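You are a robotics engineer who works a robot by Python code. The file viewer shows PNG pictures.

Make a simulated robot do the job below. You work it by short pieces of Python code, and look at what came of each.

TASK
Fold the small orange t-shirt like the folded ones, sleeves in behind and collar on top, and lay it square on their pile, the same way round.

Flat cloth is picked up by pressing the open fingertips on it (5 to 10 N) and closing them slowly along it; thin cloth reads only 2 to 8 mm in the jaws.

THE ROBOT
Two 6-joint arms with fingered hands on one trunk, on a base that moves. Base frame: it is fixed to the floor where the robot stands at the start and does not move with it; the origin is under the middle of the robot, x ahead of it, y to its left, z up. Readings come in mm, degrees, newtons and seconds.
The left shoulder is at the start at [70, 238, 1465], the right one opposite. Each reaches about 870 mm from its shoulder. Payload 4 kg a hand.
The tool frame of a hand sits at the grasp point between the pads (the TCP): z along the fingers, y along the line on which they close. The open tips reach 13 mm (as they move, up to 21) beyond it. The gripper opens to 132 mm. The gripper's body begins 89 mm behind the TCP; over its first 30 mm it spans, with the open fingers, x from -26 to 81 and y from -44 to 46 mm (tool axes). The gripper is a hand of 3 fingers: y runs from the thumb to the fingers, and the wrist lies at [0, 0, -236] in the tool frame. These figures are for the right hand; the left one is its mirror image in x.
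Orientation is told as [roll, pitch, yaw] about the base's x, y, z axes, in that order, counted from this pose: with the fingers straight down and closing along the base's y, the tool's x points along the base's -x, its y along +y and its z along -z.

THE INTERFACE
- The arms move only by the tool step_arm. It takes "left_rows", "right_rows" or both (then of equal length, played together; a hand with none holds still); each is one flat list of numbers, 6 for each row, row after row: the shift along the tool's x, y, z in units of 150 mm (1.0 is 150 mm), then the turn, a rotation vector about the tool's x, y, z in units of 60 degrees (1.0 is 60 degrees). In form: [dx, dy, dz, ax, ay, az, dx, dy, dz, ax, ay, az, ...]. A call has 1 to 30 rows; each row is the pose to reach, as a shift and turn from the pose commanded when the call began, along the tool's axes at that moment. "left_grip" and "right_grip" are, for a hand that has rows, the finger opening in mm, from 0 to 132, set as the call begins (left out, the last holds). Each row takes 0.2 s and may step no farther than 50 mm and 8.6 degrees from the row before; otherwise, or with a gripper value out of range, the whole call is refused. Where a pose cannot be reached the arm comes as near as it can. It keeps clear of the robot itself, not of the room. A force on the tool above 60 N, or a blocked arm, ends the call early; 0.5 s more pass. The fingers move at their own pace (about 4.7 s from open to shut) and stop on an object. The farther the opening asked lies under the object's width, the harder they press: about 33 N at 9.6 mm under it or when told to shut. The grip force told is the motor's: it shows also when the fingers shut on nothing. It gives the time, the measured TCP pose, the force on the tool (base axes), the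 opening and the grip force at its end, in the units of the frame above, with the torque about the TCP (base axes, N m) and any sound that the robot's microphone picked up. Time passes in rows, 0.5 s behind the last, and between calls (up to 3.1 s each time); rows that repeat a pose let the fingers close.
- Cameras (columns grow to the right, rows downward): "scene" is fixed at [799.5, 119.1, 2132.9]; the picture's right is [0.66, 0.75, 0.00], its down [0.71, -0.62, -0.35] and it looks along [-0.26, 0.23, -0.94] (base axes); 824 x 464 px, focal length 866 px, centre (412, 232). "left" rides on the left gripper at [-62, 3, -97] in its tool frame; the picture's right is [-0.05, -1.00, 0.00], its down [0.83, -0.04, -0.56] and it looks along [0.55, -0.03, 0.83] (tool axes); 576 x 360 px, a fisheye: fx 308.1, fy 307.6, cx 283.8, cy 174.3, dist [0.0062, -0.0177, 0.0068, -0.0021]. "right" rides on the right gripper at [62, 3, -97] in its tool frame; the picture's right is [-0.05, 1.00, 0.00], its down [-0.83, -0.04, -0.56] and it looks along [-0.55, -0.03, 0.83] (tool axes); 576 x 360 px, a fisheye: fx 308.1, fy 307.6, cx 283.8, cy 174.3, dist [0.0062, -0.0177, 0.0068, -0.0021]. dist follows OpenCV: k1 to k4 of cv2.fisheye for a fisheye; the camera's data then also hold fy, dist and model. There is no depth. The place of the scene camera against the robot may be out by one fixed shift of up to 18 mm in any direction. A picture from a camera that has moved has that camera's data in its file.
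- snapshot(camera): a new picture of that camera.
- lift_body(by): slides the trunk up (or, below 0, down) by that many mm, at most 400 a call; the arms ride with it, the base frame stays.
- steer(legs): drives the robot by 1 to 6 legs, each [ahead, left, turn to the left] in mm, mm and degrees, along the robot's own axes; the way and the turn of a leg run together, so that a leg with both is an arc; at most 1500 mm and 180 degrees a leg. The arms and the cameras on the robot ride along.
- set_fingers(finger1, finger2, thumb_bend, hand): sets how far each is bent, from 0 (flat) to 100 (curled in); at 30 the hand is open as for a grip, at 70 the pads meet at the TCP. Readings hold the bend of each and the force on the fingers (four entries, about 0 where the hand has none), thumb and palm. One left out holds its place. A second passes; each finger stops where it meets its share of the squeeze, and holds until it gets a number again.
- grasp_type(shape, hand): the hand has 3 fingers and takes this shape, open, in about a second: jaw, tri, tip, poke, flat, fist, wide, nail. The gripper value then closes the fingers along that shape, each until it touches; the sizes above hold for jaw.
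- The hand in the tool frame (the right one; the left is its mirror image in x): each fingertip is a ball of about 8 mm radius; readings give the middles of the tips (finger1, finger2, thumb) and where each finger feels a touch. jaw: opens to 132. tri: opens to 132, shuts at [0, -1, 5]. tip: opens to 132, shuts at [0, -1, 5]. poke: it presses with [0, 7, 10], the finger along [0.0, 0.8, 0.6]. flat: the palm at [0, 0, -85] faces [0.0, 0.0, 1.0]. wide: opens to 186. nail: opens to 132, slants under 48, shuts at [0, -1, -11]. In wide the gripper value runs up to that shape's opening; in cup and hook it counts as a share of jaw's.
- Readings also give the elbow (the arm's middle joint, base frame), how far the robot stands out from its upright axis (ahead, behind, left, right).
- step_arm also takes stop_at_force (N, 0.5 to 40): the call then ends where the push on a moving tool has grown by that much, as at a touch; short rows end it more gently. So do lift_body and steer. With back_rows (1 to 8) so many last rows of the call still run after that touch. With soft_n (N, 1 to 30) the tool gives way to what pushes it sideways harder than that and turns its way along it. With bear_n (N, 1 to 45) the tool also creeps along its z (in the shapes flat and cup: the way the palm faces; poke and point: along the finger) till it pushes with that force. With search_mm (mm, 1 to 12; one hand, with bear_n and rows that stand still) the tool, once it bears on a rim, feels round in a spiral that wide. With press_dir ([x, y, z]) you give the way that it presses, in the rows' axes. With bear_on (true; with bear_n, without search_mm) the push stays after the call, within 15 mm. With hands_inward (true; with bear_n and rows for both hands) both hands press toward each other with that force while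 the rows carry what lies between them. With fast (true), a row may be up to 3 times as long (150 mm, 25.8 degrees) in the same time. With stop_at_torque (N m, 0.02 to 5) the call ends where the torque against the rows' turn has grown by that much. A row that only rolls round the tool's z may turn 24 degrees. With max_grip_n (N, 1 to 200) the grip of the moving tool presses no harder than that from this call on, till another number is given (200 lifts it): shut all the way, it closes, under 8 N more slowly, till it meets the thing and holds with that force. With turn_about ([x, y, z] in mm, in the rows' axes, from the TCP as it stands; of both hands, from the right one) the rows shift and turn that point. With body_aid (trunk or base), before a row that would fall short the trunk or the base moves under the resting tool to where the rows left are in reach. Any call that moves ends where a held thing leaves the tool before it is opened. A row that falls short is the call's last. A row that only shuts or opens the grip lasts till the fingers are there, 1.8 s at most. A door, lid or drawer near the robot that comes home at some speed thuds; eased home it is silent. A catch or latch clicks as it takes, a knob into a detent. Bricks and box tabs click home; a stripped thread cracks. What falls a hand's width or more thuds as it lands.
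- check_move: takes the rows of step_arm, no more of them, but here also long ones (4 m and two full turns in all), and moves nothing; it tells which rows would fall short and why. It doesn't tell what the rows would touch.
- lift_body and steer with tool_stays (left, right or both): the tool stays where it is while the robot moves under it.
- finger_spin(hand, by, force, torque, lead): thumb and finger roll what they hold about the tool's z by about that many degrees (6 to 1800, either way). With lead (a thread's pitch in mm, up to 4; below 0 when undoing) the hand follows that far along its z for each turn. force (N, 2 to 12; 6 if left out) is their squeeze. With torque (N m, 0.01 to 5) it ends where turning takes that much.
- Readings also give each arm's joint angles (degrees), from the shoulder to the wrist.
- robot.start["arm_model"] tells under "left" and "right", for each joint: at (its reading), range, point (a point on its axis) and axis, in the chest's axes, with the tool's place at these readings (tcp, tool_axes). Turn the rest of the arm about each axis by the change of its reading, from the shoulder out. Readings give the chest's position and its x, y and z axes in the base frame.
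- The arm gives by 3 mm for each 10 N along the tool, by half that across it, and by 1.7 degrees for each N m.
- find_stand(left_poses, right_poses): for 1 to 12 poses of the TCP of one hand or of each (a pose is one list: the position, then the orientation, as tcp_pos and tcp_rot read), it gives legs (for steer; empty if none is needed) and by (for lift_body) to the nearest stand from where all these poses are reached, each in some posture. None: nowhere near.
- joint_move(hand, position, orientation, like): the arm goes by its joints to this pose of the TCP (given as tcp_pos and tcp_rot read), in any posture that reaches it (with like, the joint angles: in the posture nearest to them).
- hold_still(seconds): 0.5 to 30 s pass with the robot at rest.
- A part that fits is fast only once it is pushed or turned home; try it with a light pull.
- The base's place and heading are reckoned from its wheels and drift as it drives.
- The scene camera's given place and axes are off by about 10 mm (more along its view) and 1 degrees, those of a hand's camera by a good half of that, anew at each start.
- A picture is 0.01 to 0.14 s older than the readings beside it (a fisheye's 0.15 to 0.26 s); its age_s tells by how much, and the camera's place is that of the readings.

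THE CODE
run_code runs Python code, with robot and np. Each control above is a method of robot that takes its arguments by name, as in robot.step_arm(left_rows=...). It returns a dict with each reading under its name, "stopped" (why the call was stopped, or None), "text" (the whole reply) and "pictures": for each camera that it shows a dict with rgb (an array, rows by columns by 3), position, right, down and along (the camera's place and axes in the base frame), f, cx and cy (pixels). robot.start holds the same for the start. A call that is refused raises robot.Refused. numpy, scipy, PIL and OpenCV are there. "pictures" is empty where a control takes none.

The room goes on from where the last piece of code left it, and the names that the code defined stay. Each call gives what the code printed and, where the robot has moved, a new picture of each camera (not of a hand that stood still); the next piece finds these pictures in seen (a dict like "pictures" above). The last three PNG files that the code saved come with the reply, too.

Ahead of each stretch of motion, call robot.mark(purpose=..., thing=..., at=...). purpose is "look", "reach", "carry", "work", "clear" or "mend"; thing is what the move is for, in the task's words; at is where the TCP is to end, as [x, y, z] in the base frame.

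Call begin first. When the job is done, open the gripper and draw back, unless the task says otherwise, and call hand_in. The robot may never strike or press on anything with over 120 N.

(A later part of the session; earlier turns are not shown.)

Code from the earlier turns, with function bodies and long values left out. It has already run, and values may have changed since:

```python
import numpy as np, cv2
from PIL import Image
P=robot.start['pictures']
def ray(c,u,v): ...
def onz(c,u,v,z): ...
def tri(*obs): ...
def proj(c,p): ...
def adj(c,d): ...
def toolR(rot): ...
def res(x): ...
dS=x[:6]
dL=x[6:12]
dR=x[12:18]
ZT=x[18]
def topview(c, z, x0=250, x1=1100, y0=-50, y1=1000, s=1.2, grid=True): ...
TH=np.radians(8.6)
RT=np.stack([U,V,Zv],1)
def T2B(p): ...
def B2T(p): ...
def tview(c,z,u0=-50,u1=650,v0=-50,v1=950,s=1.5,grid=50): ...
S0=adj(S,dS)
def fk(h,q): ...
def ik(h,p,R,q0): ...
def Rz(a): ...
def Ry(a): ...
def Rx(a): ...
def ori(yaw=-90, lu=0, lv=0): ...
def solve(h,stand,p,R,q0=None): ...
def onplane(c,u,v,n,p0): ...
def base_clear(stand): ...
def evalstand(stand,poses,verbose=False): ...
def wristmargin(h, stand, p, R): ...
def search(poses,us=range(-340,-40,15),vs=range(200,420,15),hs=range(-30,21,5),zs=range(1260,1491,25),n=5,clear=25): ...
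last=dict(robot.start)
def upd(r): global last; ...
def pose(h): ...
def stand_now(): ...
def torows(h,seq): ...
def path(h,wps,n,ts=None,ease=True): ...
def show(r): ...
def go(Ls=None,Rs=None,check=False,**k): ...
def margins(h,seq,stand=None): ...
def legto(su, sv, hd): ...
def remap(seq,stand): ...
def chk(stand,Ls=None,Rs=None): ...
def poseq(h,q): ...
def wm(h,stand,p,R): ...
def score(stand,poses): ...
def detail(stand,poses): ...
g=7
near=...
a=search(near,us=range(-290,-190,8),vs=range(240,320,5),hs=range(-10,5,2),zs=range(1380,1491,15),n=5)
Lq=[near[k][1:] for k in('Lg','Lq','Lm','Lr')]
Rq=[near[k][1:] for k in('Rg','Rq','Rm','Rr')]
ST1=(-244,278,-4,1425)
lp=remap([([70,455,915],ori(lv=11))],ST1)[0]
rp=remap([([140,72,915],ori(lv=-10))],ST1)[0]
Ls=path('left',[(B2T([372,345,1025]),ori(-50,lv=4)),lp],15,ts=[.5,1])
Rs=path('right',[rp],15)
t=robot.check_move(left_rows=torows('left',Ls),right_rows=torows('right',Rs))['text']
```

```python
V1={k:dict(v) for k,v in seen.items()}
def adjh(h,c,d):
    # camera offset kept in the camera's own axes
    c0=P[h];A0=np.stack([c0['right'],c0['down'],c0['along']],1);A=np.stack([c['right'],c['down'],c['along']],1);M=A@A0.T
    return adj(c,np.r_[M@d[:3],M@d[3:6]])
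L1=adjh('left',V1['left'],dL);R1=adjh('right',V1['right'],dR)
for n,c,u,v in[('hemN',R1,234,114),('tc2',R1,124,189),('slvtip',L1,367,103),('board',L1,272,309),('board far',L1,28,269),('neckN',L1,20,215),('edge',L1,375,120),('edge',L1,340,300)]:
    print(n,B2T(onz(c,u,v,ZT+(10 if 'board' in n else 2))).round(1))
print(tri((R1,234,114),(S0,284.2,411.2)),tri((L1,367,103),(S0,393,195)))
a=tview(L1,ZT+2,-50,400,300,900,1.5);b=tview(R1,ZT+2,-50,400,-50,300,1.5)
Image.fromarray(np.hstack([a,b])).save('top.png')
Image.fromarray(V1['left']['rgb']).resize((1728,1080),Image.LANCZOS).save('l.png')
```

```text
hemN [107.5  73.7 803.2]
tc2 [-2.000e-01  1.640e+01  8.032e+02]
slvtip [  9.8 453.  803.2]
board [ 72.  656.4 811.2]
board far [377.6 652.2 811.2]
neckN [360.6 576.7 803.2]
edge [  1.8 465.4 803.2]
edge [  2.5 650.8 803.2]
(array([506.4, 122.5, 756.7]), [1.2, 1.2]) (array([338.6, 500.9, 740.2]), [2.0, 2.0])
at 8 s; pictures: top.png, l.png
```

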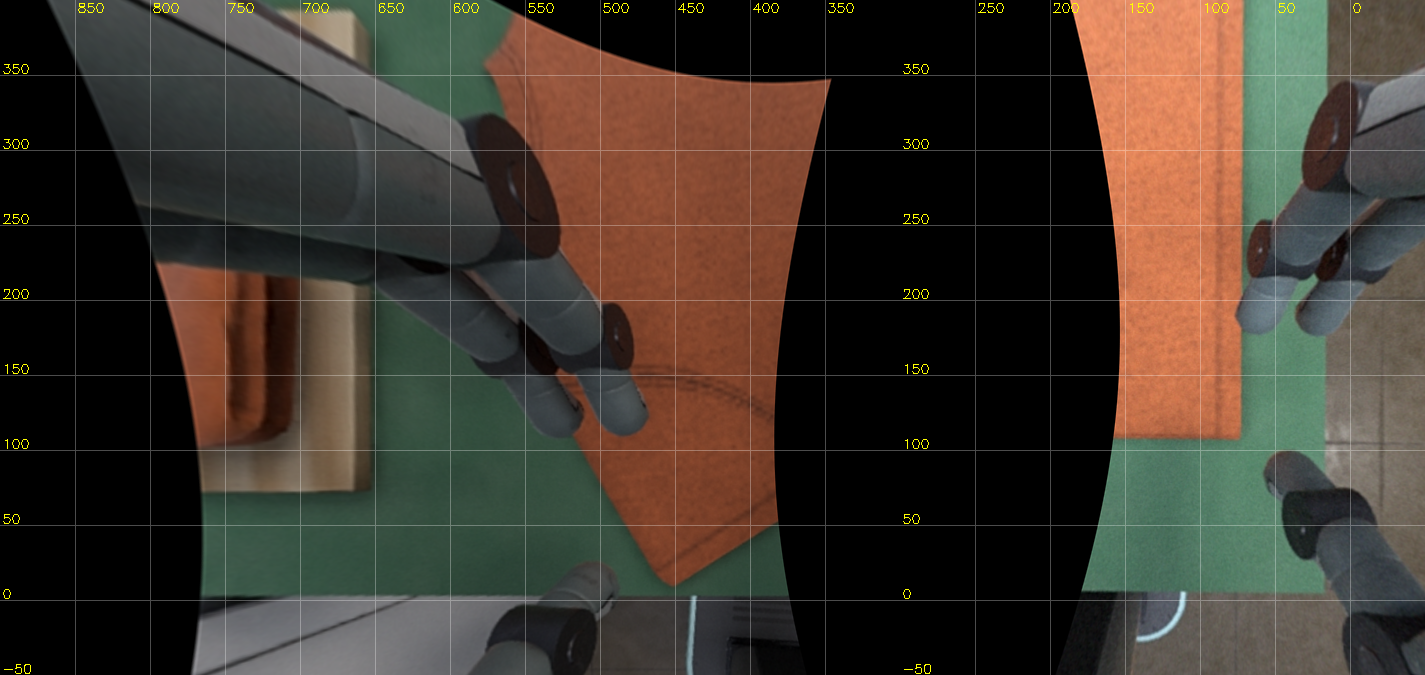

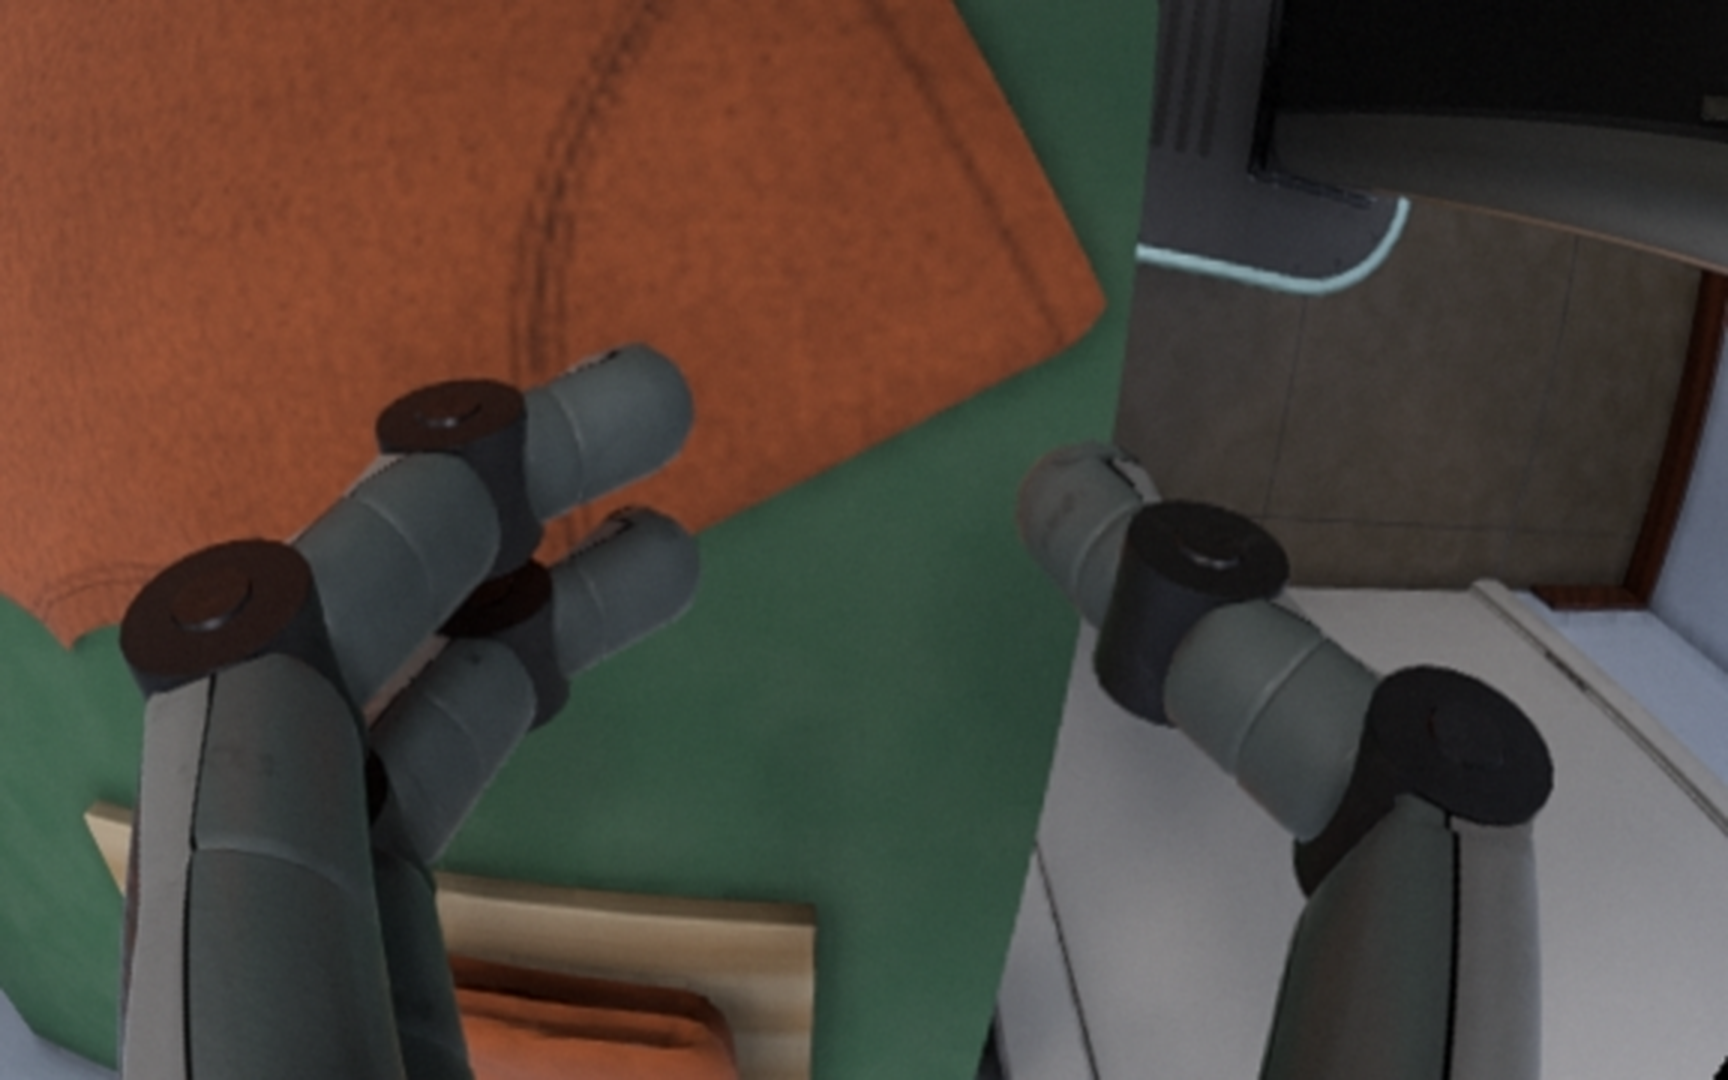

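```python
OFF=np.array([3.,10.5,0])
def pose(h):return B2T(last[h+'_tcp_pos'])-OFF,RT.T@toolR(last[h+'_tcp_rot'])
def stand_now():
    x_,y_,hd=last['robot x, y, heading'];p=B2T([x_,y_,0])-OFF;return (p[0],p[1],hd-np.degrees(TH),last['chest position'][2])
def hcam(h,c=None):
    c=adjh(h,c or seen[h],dL if h=='left' else dR);c['position']=c['position']-RT@OFF;return c
def mark(purpose,thing,p):robot.mark(purpose=purpose,thing=thing,at=[float(a) for a in T2B(np.array(p)+OFF)])
def hold(h,n):return [pose(h)]*n
gl=(np.array([50,442,824.]),ori(lu=-1.5,lv=7));gr=(np.array([136,86,824.]),ori(lu=-1.5,lv=-7))
Ls=path('left',[(gl[0]+[3,1,35],gl[1]),gl],7);Rs=path('right',[(gr[0]+[1,-2,35],gr[1]),gr],7)
t=robot.check_move(left_rows=torows('left',Ls),right_rows=torows('right',Rs))['text'];print(t)
if 'every row' in t:
    mark('reach','near sleeve and hem corner of the orange t-shirt',gl[0]-[0,0,8])
    go(Ls,Rs)
    r=go(hold('left',6),hold('right',6),bear_n=6);print(r['text'])
```

```text
every row is in reach
left fingertips at the last pose, as now bent (base frame): [[433.0, 492.0, 820.0], [429.0, 515.0, 817.0], [376.0, 495.0, 818.0]]
right fingertips at the last pose, as now bent (base frame): [[569.0, 178.0, 821.0], [572.0, 155.0, 818.0], [514.0, 158.0, 819.0]]
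t 9.9 stopped None stand [-241.6  271.6   -4.  1425.3]
left [ 50.3 441.7 824. ] [  1.4  -7.1 -90. ] F [-0.2, 0.3, 0.1] w 39.8 gf 0.0 ff [0.0, 0.0, 0.1, 0.0, 0.1, 0.0] q [-25.1, -4.9, 0.0, 108.8, 2.6, -81.9, 1.5]
right [136.2  86.1 824.3] [  1.5   7.1 -89.8] F [0.0, 0.1, 0.2] w 39.8 gf 0.0 ff [0.0, 0.1, 0.0, 0.0, 0.1, 0.1] q [-5.0, -7.9, 0.0, 91.8, -0.7, -85.8, -4.7]
t 11.5 stopped None stand [-241.6  271.6   -4.  1425.4]
left [ 50.  440.8 816.7] [  1.5  -6.9 -90. ] F [-0.8, 1.0, 7.1] w 40.0 gf 0.0 ff [0.0, 0.0, 0.0, 0.0, 0.1, 0.0] q [-24.7, -5.1, 0.0, 107.1, 2.3, -80.6, 1.5]
right [136.5  87.  815.8] [  1.7   7.  -89.8] F [0.0, -0.4, 6.0] w 40.3 gf 0.1 ff [0.0, 0.0, 0.0, 0.0, 0.0, 0.0] q [-4.7, -7.9, 0.0, 89.8, -0.7, -84.0, -4.7]
time: 11.5
left_tcp_pos: [404.1, 499.1, 816.7]
left_tcp_rot: [1.5, -6.9, -81.4]
left_force: [-0.8, 1.0, 7.1]
left_mean force: [-0.46, 0.64, 2.93]
left_wrist_torque: [0.02, 0.01, 0.03]
left_gripper_width: 40.0
left_gripper_force: 0.0
left_shape: jaw
left_bend: [58.0, 58.0, 58.0]
left_finger forces: [0.0, 0.0, 0.0, 0.0, 0.1, 0.0]
left_fingertips: [[-11.7, 26.4, 4.9], [12.2, 26.7, 5.2], [0.3, -29.1, 4.3]]
left_joint angles: [-24.7, -5.1, 0.0, 107.1, 2.3, -80.6, 1.5]
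left_elbow: [87.0, 495.0, 1123.0]
right_tcp_pos: [542.5, 162.3, 815.8]
right_tcp_rot: [1.7, 7.0, -81.2]
right_force: [0.0, -0.4, 6.0]
right_mean force: [0.25, -0.26, 2.3]
right_wrist_torque: [-0.06, -0.02, 0.03]
right_gripper_width: 40.3
right_gripper_force: 0.1
right_shape: jaw
right_bend: [58.0, 58.0, 58.0]
right_finger forces: [0.0, 0.0, 0.0, 0.0, 0.0, 0.0]
right_fingertips: [[11.9, 28.6, 5.3], [-11.8, 28.0, 4.6], [0.3, -28.8, 4.7]]
right_joint angles: [-4.7, -7.9, 0.0, 89.8, -0.7, -84.0, -4.7]
right_elbow: [230.0, 103.0, 1107.0]
left joints allow a turn about the tool's z of: [170.0, -170.0]
right joints allow a turn about the tool's z of: [170.0, -160.0]
trunk travel left (down, up): [-871.0, 69.0]
robot x, y, heading: [141.1, 288.2, 4.6]
stands out: [460.0, 270.0, 300.0, 300.0]
chest position: [139.9, 289.8, 1425.4]
chest axes: [[0.9966, 0.082, 0.0], [-0.082, 0.9966, -0.0001], [0.0, 0.0001, 1.0]]
at 12 s; pictures: scene, right, left
```

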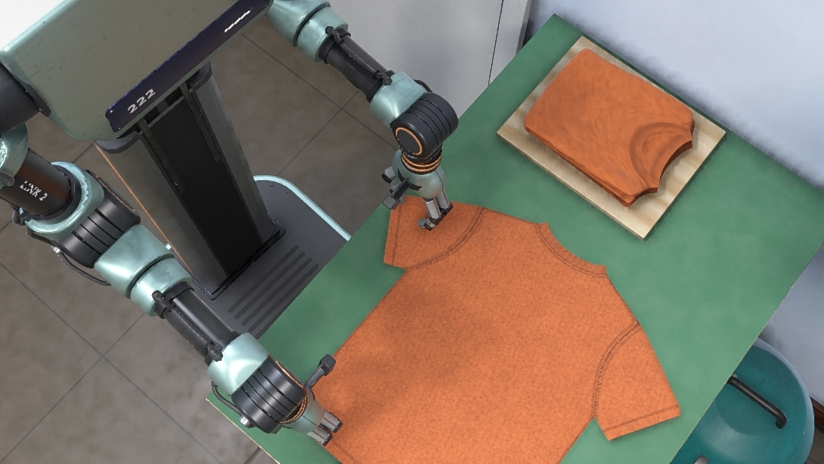

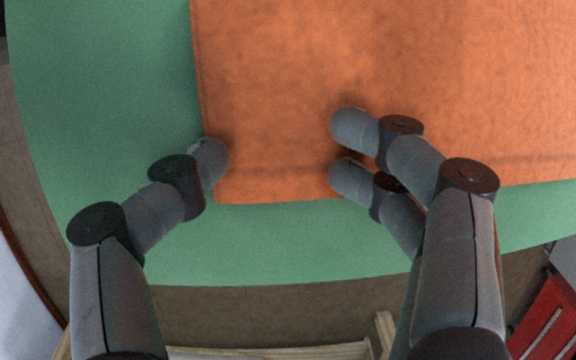

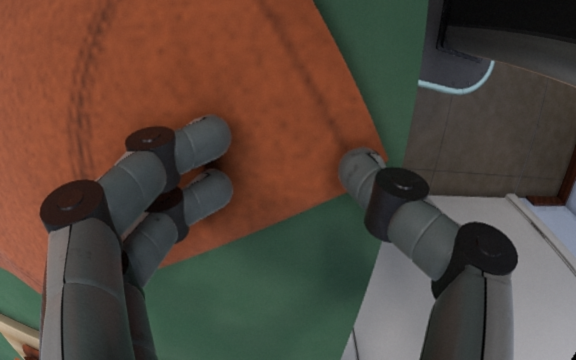

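```python
def slide(h,d,n=7,m=4):
    p,R=pose(h);return [(p+np.array(d)*min(1,(i+1)/n),R) for i in range(n+m)]
mark('work','pinch the near sleeve and hem corner',pose('left')[0]+[17,0,0])
r=go(slide('left',[17,0,0]),slide('right',[17,0,0]),bear_n=6,left_grip=0,right_grip=0)
print(last['left_fingertips'],last['right_fingertips'])
```

```text
t 14.2 stopped None stand [-241.6  271.6   -4.  1425. ]
left [ 67.5 440.9 815. ] [  1.4  -7.  -89.9] F [0.0, 0.2, 0.0] w 10.5 gf 32.8 ff [0.1, 0.1, 0.0, 0.1, 0.0, 0.0] q [-21.8, -4.5, 0.0, 105.0, 2.8, -81.4, 1.9]
right [154.9  87.4 814.8] [  1.6   7.  -89.7] F [1.2, 0.8, 1.5] w 6.5 gf 33.3 ff [0.1, 0.1, 0.0, 0.0, 0.0, 0.0] q [-1.5, -7.7, 0.0, 86.5, -0.6, -83.8, -4.3]
[[-12.2, -6.8, 1.3], [12.7, -4.5, -1.2], [-0.2, -16.0, -0.3]] [[12.5, -1.9, 3.4], [-11.9, 3.1, 2.8], [-0.7, -14.8, 2.2]]
at 14 s; pictures: scene, right, left
```

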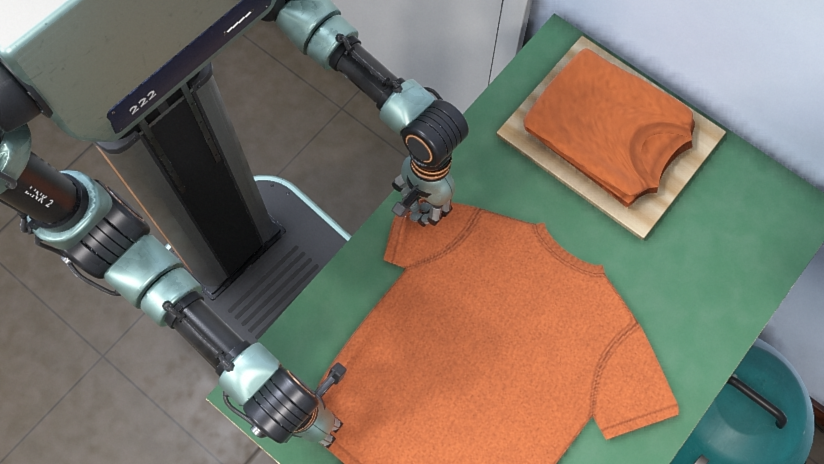

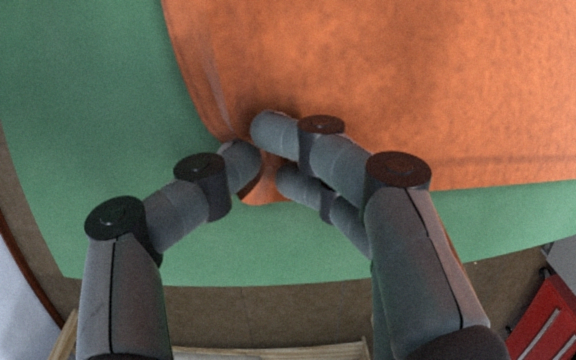

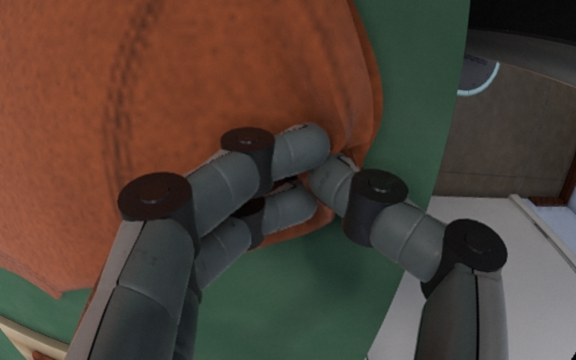

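```python
def zoom(cam,box,name,k=4,gain=1):
    x0,y0,x1,y1=box;im=np.clip(seen[cam]['rgb'][y0:y1,x0:x1].astype(float)*gain,0,255).astype(np.uint8)
    Image.fromarray(im).resize(((x1-x0)*k,(y1-y0)*k),Image.LANCZOS).save(name)
zoom('left',(200,40,440,280),'l.png',4,1.6);zoom('right',(150,40,390,280),'r.png',4,1.2)
def stop(z=None,**k):return tview(adj(seen['scene'],dS),ZT+3 if z is None else z,**k)
Image.fromarray(stop(v1=700)).save('top.png');print(r['text'])
```

```text
time: 14.2
left_tcp_pos: [421.4, 501.9, 815.0]
left_tcp_rot: [1.4, -7.0, -81.3]
left_force: [0.0, 0.2, 0.0]
left_mean force: [0.59, 0.71, 4.51]
left_wrist_torque: [-0.08, -0.09, 0.0]
left_gripper_width: 10.5
left_gripper_force: 32.8
left_shape: jaw
left_bend: [76.0, 76.0, 62.0]
left_finger forces: [0.1, 0.1, 0.0, 0.1, 0.0, 0.0]
left_fingertips: [[-12.2, -6.8, 1.3], [12.7, -4.5, -1.2], [-0.2, -16.0, -0.3]]
left_joint angles: [-21.8, -4.5, 0.0, 105.0, 2.8, -81.4, 1.9]
left_elbow: [102.0, 500.0, 1118.0]
right_tcp_pos: [560.7, 165.4, 814.8]
right_tcp_rot: [1.6, 7.0, -81.1]
right_force: [1.2, 0.8, 1.5]
right_mean force: [1.03, 0.51, 5.02]
right_wrist_torque: [-0.04, 0.02, 0.03]
right_gripper_width: 6.5
right_gripper_force: 33.3
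right_shape: jaw
right_bend: [74.0, 73.0, 65.0]
right_finger forces: [0.1, 0.1, 0.0, 0.0, 0.0, 0.0]
right_fingertips: [[12.5, -1.9, 3.4], [-11.9, 3.1, 2.8], [-0.7, -14.8, 2.2]]
right_joint angles: [-1.5, -7.7, 0.0, 86.5, -0.6, -83.8, -4.3]
right_elbow: [247.0, 103.0, 1107.0]
left joints allow a turn about the tool's z of: [170.0, -170.0]
right joints allow a turn about the tool's z of: [170.0, -160.0]
trunk travel left (down, up): [-871.0, 69.0]
robot x, y, heading: [141.1, 288.2, 4.6]
stands out: [460.0, 270.0, 300.0, 300.0]
chest position: [141.8, 290.2, 1425.0]
chest axes: [[0.9966, 0.082, -0.0014], [-0.082, 0.9966, -0.0003], [0.0013, 0.0004, 1.0]]
at 14 s; pictures: l.png, r.png, top.png
```

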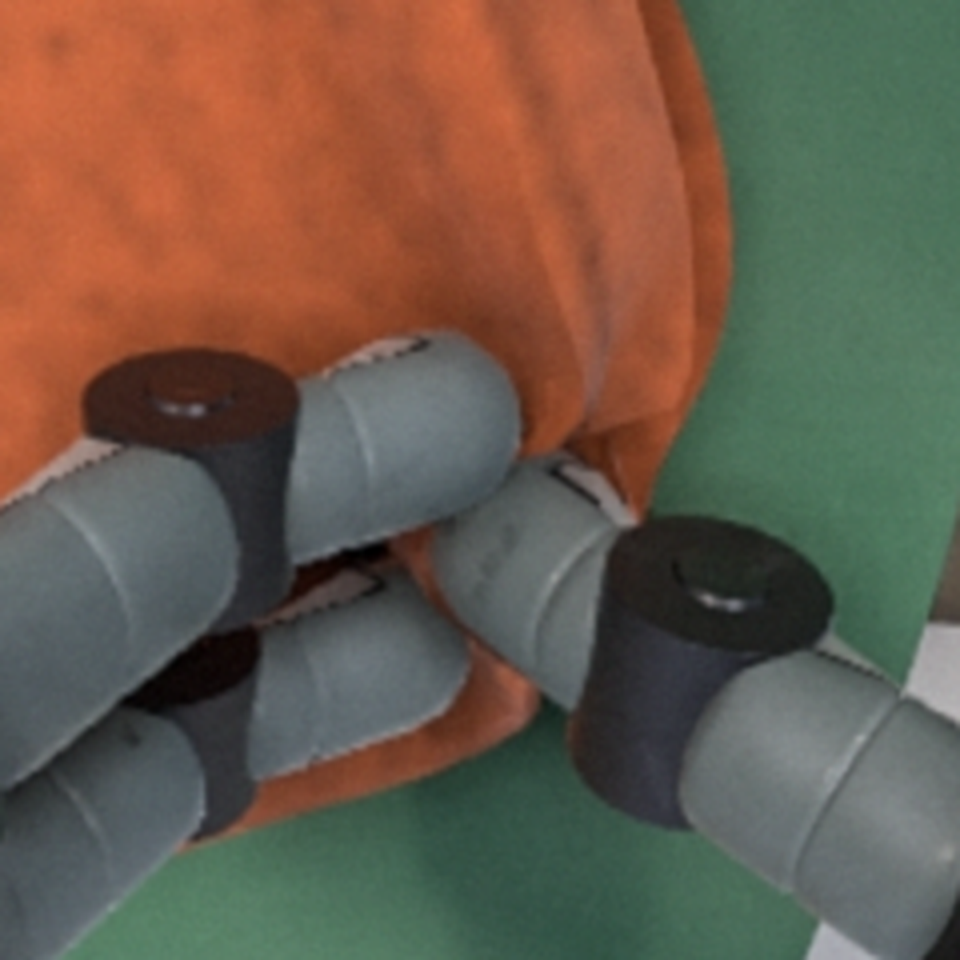

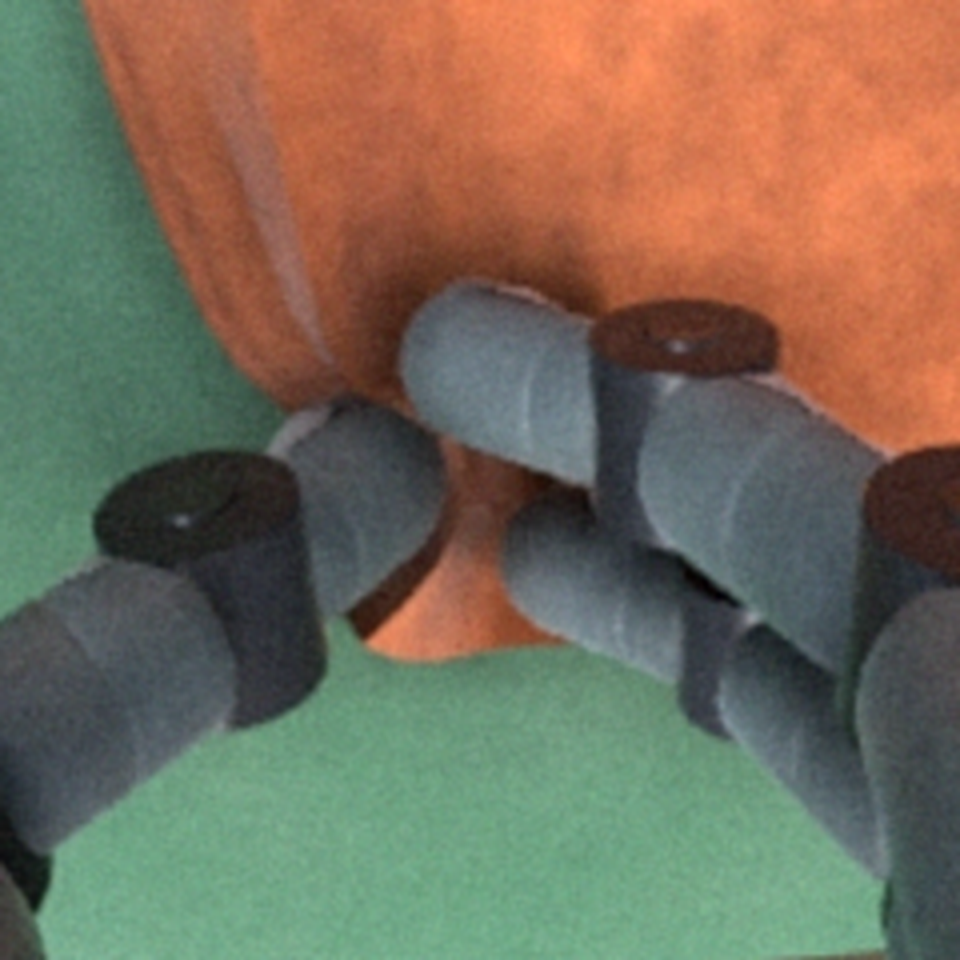

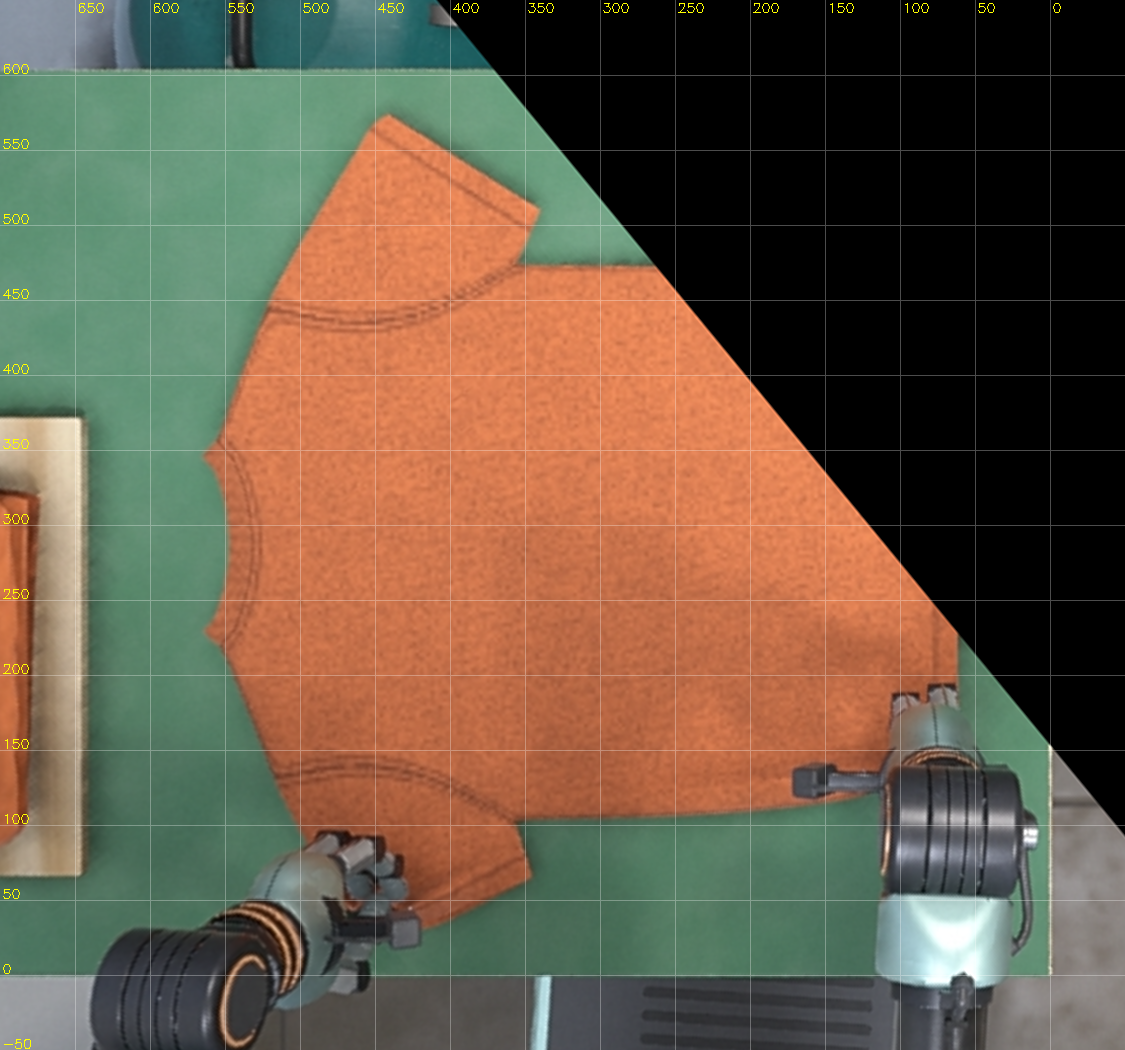

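```python
def pinchpt(h):
    t=np.array(last[h+'_fingertips']);return (t[0]+t[1])/4+t[2]/2
def pinchpos(h):
    p,R=pose(h);return p+R@pinchpt(h)
def arc(h,p0,f,ths,lus,lvs,zend,k=0.92,rend=None,yaw=-90):
    # pinch point p0 swings about the fold line u=f
    pp=pinchpt(h);r0=f-p0[0];rend=r0 if rend is None else rend;out=[]
    for th,lu,lv in zip(ths,lus,lvs):
        s=th/180;rr=r0+(rend-r0)*s;t=np.radians(th)
        sh=1-0.05*np.sin(2*t)**2
        p=np.array([f-rr*np.cos(t)*sh,p0[1],p0[2]+(zend-p0[2])*s+abs(rr)*np.sin(t)*k*sh]);R=ori(yaw,lu,lv)
        out.append((p-R@pp,R))
    return out
pL0=pinchpos('left');pR0=pinchpos('right');print(pL0,pR0)
F1=190.5
ths=np.array([4,11,20,30,40,48])
def lean(th):return (np.interp(th,[0,90,180],[-1.5,0,8]),np.interp(th,[0,45,90,180],[7,12,12,5]),np.interp(th,[0,90,180],[-1.5,6,22]),np.interp(th,[0,45,90,180],[-7,-12,-12,-8]))
a,b,c,d=lean(ths)
Ls=arc('left',pL0,F1,ths,a,b,826);Rs=arc('right',pR0,F1,ths,c,d,824)
th2=np.linspace(55,180,14);a,b,c,d=lean(th2)
print([round(wm('left',stand_now(),*x)[0],1) for x in Ls+arc('left',pL0,F1,th2,a,b,826)])
print([round(wm('right',stand_now(),*x)[0],1) for x in Rs+arc('right',pR0,F1,th2,c,d,824)])
mark('work','fold the near side of the t-shirt in',arc('left',pL0,F1,th2,a,b,826)[-1][0])
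r=go(Ls,Rs);print(last['left_fingertips'],last['right_fingertips'])
```

```text
[ 56.67314266 440.92273084 814.85847755] [147.88916264  87.49872015 811.94963837]
[np.float64(10.9), np.float64(12.0), np.float64(13.9), np.float64(16.5), np.float64(18.6), np.float64(16.1), np.float64(14.0), np.float64(11.4), np.float64(9.6), np.float64(8.6), np.float64(8.5), np.float64(9.0), np.float64(10.4), np.float64(12.6), np.float64(15.3), np.float64(18.6), np.float64(17.0), np.float64(9.8), np.float64(3.3), np.float64(-2.2)]
[np.float64(2.7), np.float64(3.6), np.float64(4.7), np.float64(6.0), np.float64(7.4), np.float64(8.0), np.float64(8.0), np.float64(8.0), np.float64(8.0), np.float64(8.1), np.float64(8.1), np.float64(8.0), np.float64(9.0), np.float64(10.0), np.float64(11.1), np.float64(12.5), np.float64(8.3), np.float64(4.1), np.float64(0.2), np.float64(-3.5)]
t 16.2 stopped None stand [-241.6  271.6   -4.  1425.2]
left [115.7 440.6 905. ] [  0.6 -12.  -90.3] F [-0.4, 0.2, 0.1] w 7.0 gf 32.8 ff [0.0, 0.1, 0.1, 0.0, 0.0, 0.1] q [-13.7, 0.7, 0.0, 114.6, 12.8, -99.1, 6.1]
right [169.5  86.9 844.4] [ -2.6  11.9 -90.7] F [0.1, 0.5, -0.3] w 5.8 gf 32.7 ff [0.0, 0.1, 0.0, 0.0, 0.0, 0.0] q [3.6, -4.9, 0.0, 86.0, 6.9, -92.6, -2.9]
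[[-11.9, -6.5, 2.2], [11.3, -6.2, 0.9], [0.3, -15.8, 0.9]] [[12.5, -1.9, 3.4], [-12.4, 0.6, 1.6], [0.4, -13.6, 2.6]]
at 16 s; pictures: scene, right, left
```

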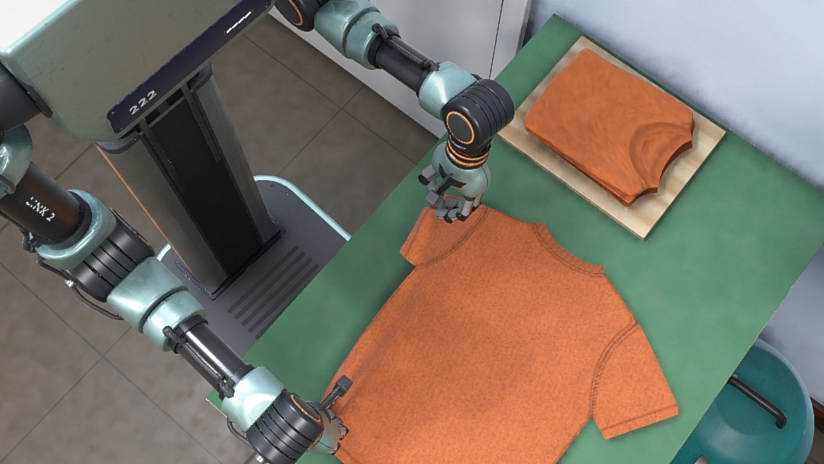

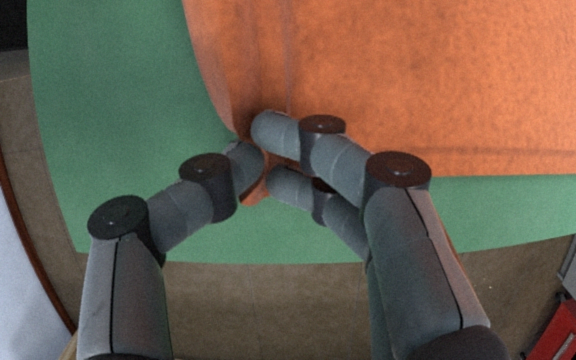

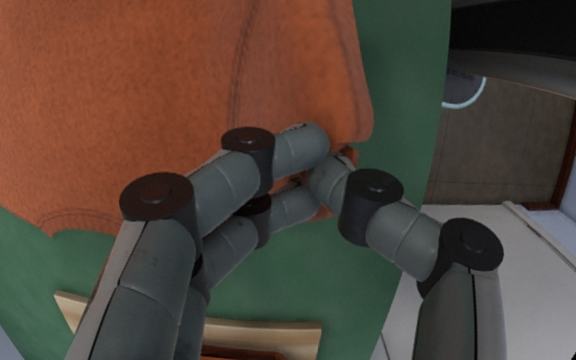

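```python
def lean(th):return (np.interp(th,[0,90,180],[-1.5,0,3]),np.interp(th,[0,45,90,180],[7,12,12,4]),np.interp(th,[0,90,180],[-1.5,6,18]),np.interp(th,[0,45,90,180],[-7,-12,-12,-7]))
th2=np.array([53,61,71,82,94,106,118,130,142,153,163,171,176]);a,b,c,d=lean(th2)
Ls=arc('left',pL0,F1,th2,a,b,822,rend=129);Rs=arc('right',pR0,F1,th2,c,d,824,rend=44)
t=robot.check_move(left_rows=torows('left',Ls),right_rows=torows('right',Rs))['text'];print(t)
if 'every row' in t:
    r=go(Ls,Rs);print(pinchpos('left'),pinchpos('right'))
    Image.fromarray(tview(adj(upd(robot.snapshot(camera='scene'))['pictures']['scene'],dS),ZT+6,v1=700)).save('top.png')
```

```text
every row is in reach
left fingertips at the last pose, as now bent (base frame): [[678.0, 528.0, 830.0], [674.0, 552.0, 830.0], [666.0, 538.0, 831.0]]
right fingertips at the last pose, as now bent (base frame): [[642.0, 190.0, 824.0], [648.0, 167.0, 822.0], [633.0, 177.0, 828.0]]
t 19.5 stopped None stand [-241.6  271.6   -4.  1425.3]
left [331.3 440.5 831.2] [ -2.7  -4.6 -90. ] F [-0.2, 0.1, 0.1] w 7.0 gf 33.0 ff [0.0, 0.0, 0.0, 0.0, 0.0, 0.1] q [32.6, -1.2, 0.0, 43.8, 3.8, -78.6, 3.6]
right [242.2  87.3 826.2] [-17.3   7.  -92.3] F [0.4, 0.4, 0.1] w 5.8 gf 33.2 ff [0.0, 0.1, 0.1, 0.1, 0.0, 0.1] q [34.3, -5.8, 0.0, 37.4, 2.6, -88.7, 0.9]
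[320.1759699  440.42524598 830.50032487] [234.64234004  87.90098921 825.9139308 ]
at 20 s; pictures: scene, right, left, top.png
```

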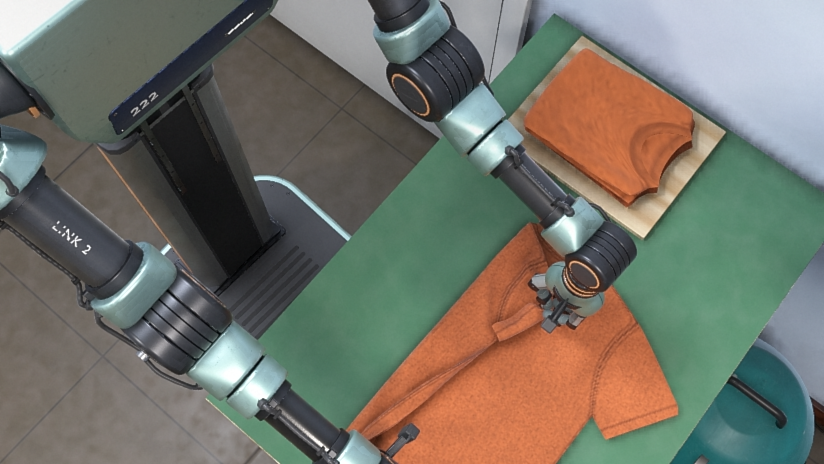

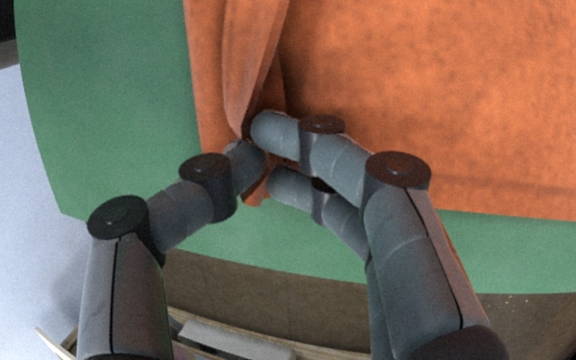

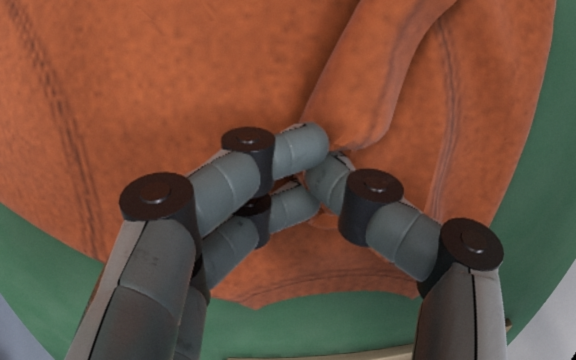

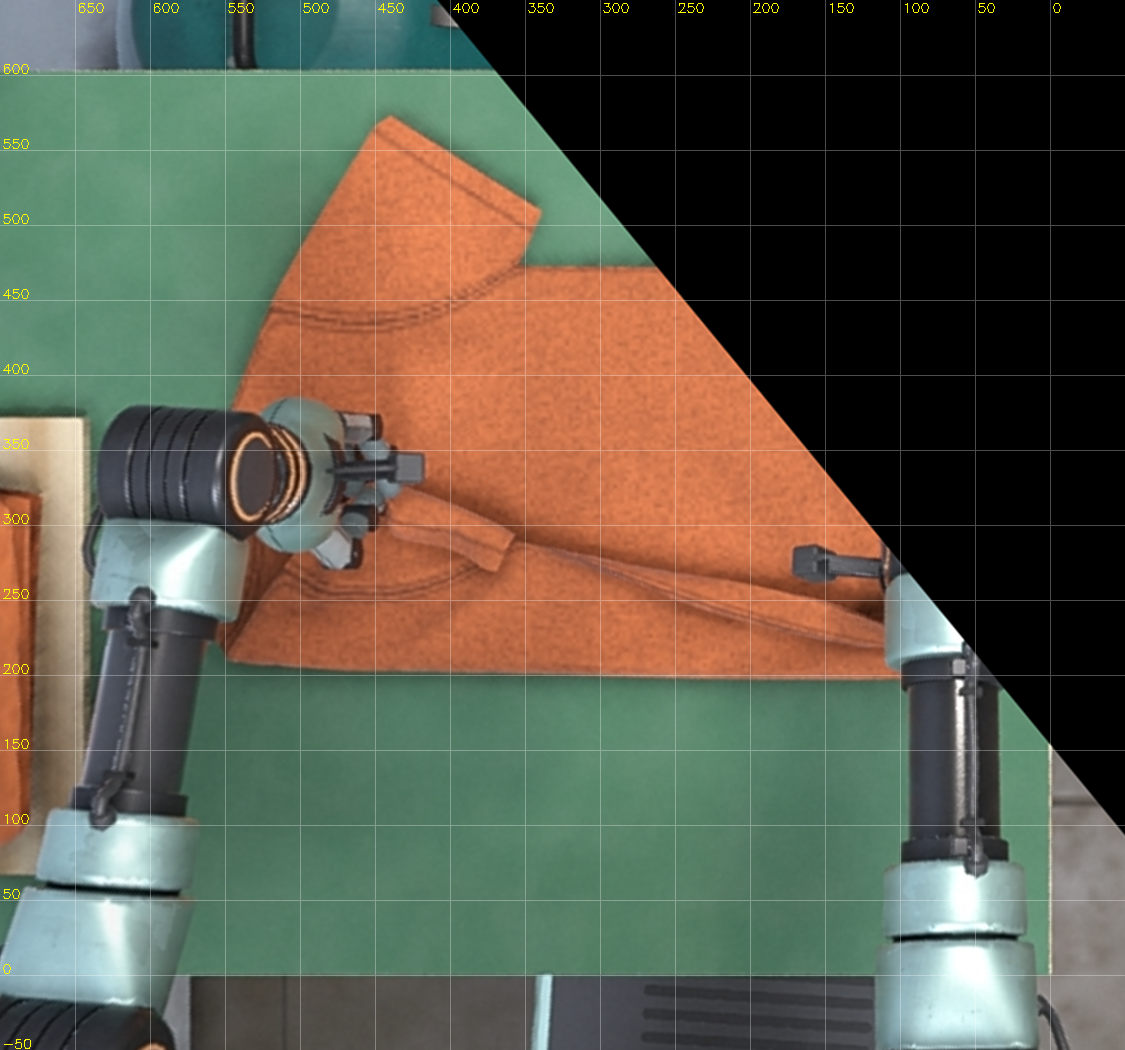

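```python
def P2T(h,p,R):return (np.array(p,float)-R@pinchpt(h),R)
Ls=path('left',[P2T('left',[306,440,833],ori(lu=5,lv=4)),P2T('left',[295,440,820],ori(lu=10,lv=4))],5)
Rs=path('right',[P2T('right',[229,88,826],ori(lu=19,lv=-7)),P2T('right',[224,88,821],ori(lu=21,lv=-7))],5)
r=go(Ls,Rs);print(pinchpos('left'),pinchpos('right'))
def snap(cam='scene'):
    c=robot.snapshot(camera=cam)['pictures'][cam];return adj(c,dS) if cam=='scene' else hcam(cam,c)
Image.fromarray(tview(snap(),ZT+6,v1=700)).save('top.png')
```

```text
t 21.0 stopped None stand [-241.6  271.6   -4.  1425.3]
left [307.  440.3 819.3] [ -9.8  -3.5 -89.1] F [0.4, -0.3, 1.8] w 7.0 gf 33.1 ff [0.0, 0.0, 0.0, 0.0, 0.0, 0.0] q [36.4, -1.5, 0.0, 34.4, 3.3, -80.1, 4.7]
right [232.   87.5 820.6] [-21.4   6.7 -92.3] F [0.8, 0.4, 1.5] w 5.8 gf 32.7 ff [0.0, 0.0, 0.0, 0.1, 0.0, 0.1] q [39.5, -5.7, 0.0, 25.9, 2.8, -86.5, 0.9]
[295.8768161  440.17980178 819.97668102] [224.44072666  87.96255221 820.85026528]
at 21 s; pictures: scene, right, left, top.png
```

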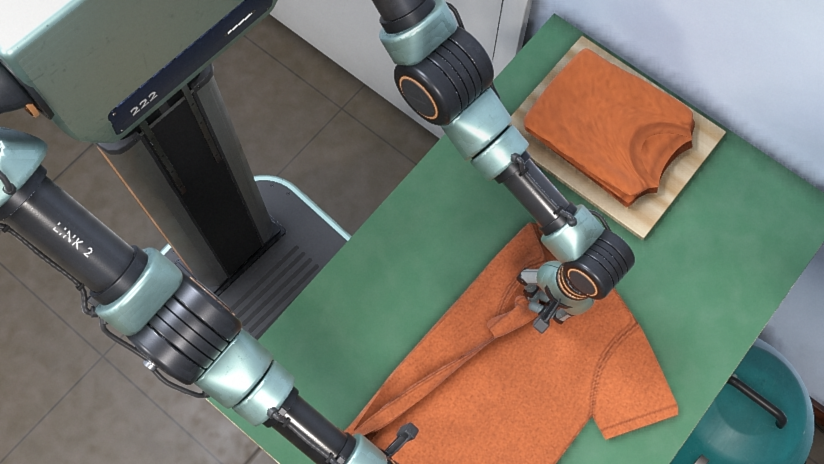

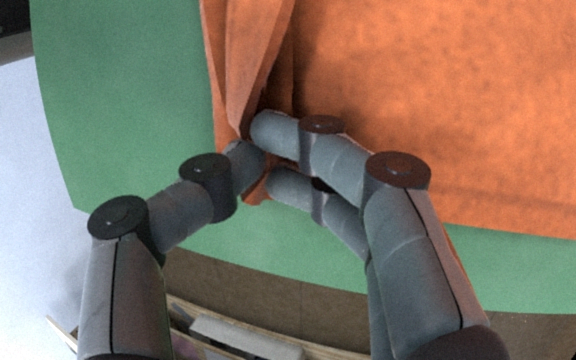

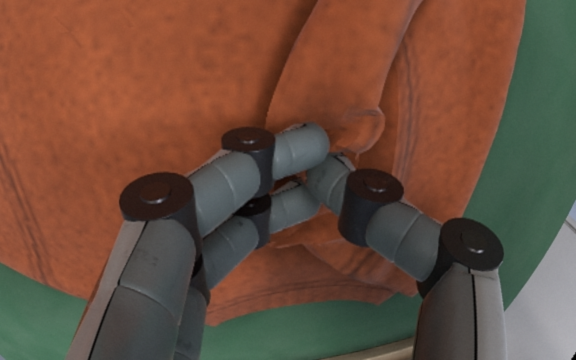

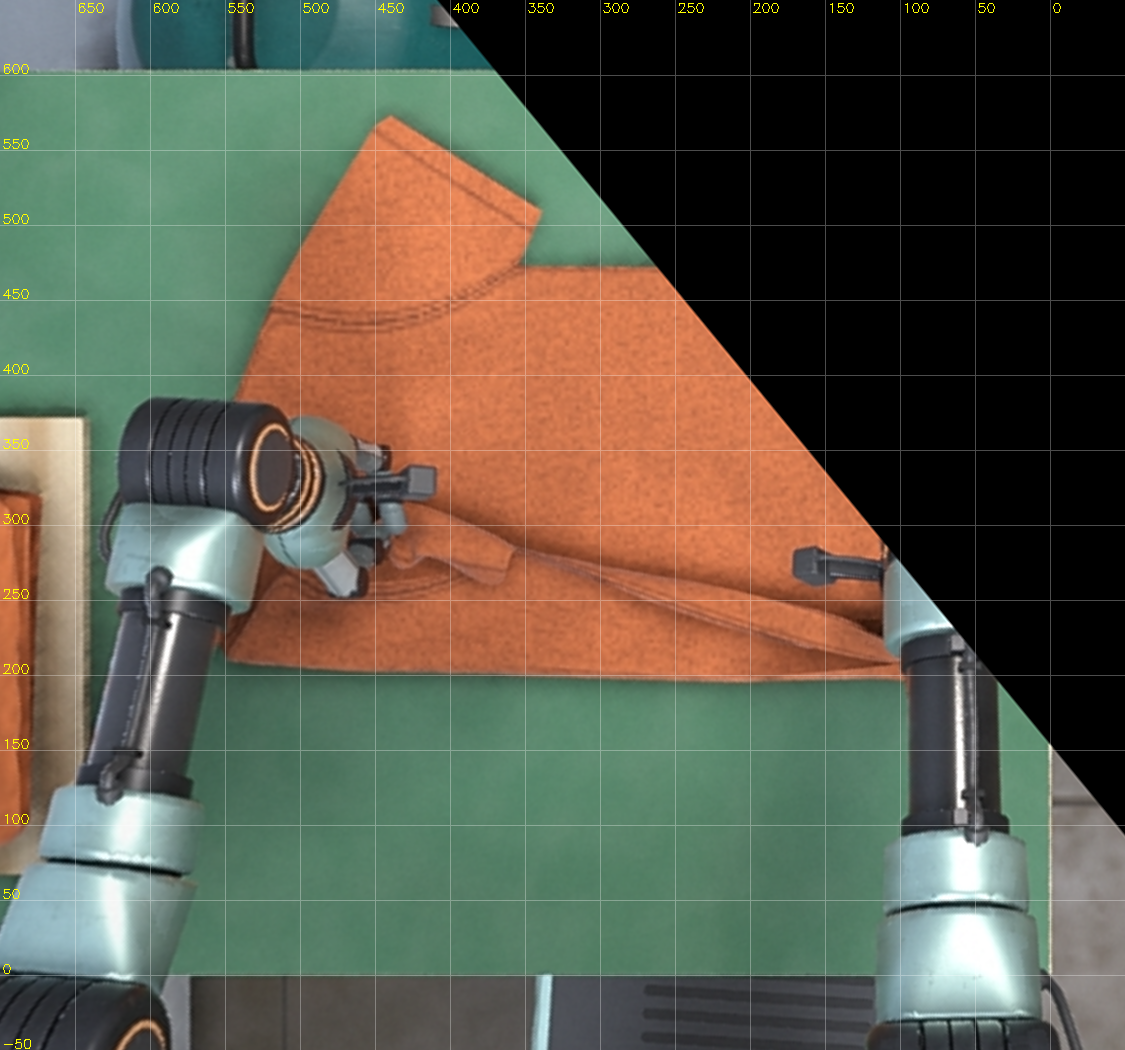

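```python
Ls=path('left',[([319,440,821],ori(lu=4,lv=3)),([362,440,823],ori(lu=-8,lv=2)),([372,440,850],ori(lu=-10,lv=4)),([372,445,915],ori(lu=-5,lv=8))],16,ts=[.3,.62,.78,1],ease=False)
Rs=path('right',[([245,88,822],ori(lu=13,lv=-6)),([288,88,822],ori(lu=-3,lv=-4)),([298,86,850],ori(lu=-5,lv=-4)),([300,80,915],ori(lu=-2,lv=-6))],16,ts=[.3,.62,.78,1],ease=False)
t=robot.check_move(left_rows=torows('left',Ls),right_rows=torows('right',Rs))['text'];print(t)
if 'every row' in t:
    mark('clear','near side of the t-shirt',Ls[-1][0])
    r=go(Ls,Rs,left_grip=34,right_grip=34)
    Image.fromarray(tview(snap(),ZT+6,v1=700)).save('top.png')
```

```text
every row is in reach
left fingertips at the last pose, as now bent (base frame): [[717.0, 538.0, 914.0], [713.0, 562.0, 912.0], [705.0, 549.0, 912.0]]
right fingertips at the last pose, as now bent (base frame): [[701.0, 192.0, 912.0], [707.0, 168.0, 912.0], [691.0, 178.0, 913.0]]
t 25.0 stopped None stand [-241.6  271.6   -4.  1425.2]
left [370.3 445.3 914.3] [  4.8  -8.5 -90.9] F [-0.4, 0.1, -0.4] w 33.3 gf 0.0 ff [0.0, 0.0, 0.0, 0.2, 0.0, 0.0] q [30.5, 1.1, 0.0, 62.1, 9.2, -87.3, 2.8]
right [298.7  79.4 915.2] [  1.8   5.9 -89.9] F [0.2, -0.1, -0.3] w 34.0 gf 0.0 ff [0.1, 0.1, 0.0, 0.0, 0.1, 0.0] q [24.3, -7.2, 0.0, 71.7, -0.6, -94.3, -1.1]
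at 25 s; pictures: scene, right, left, top.png
```

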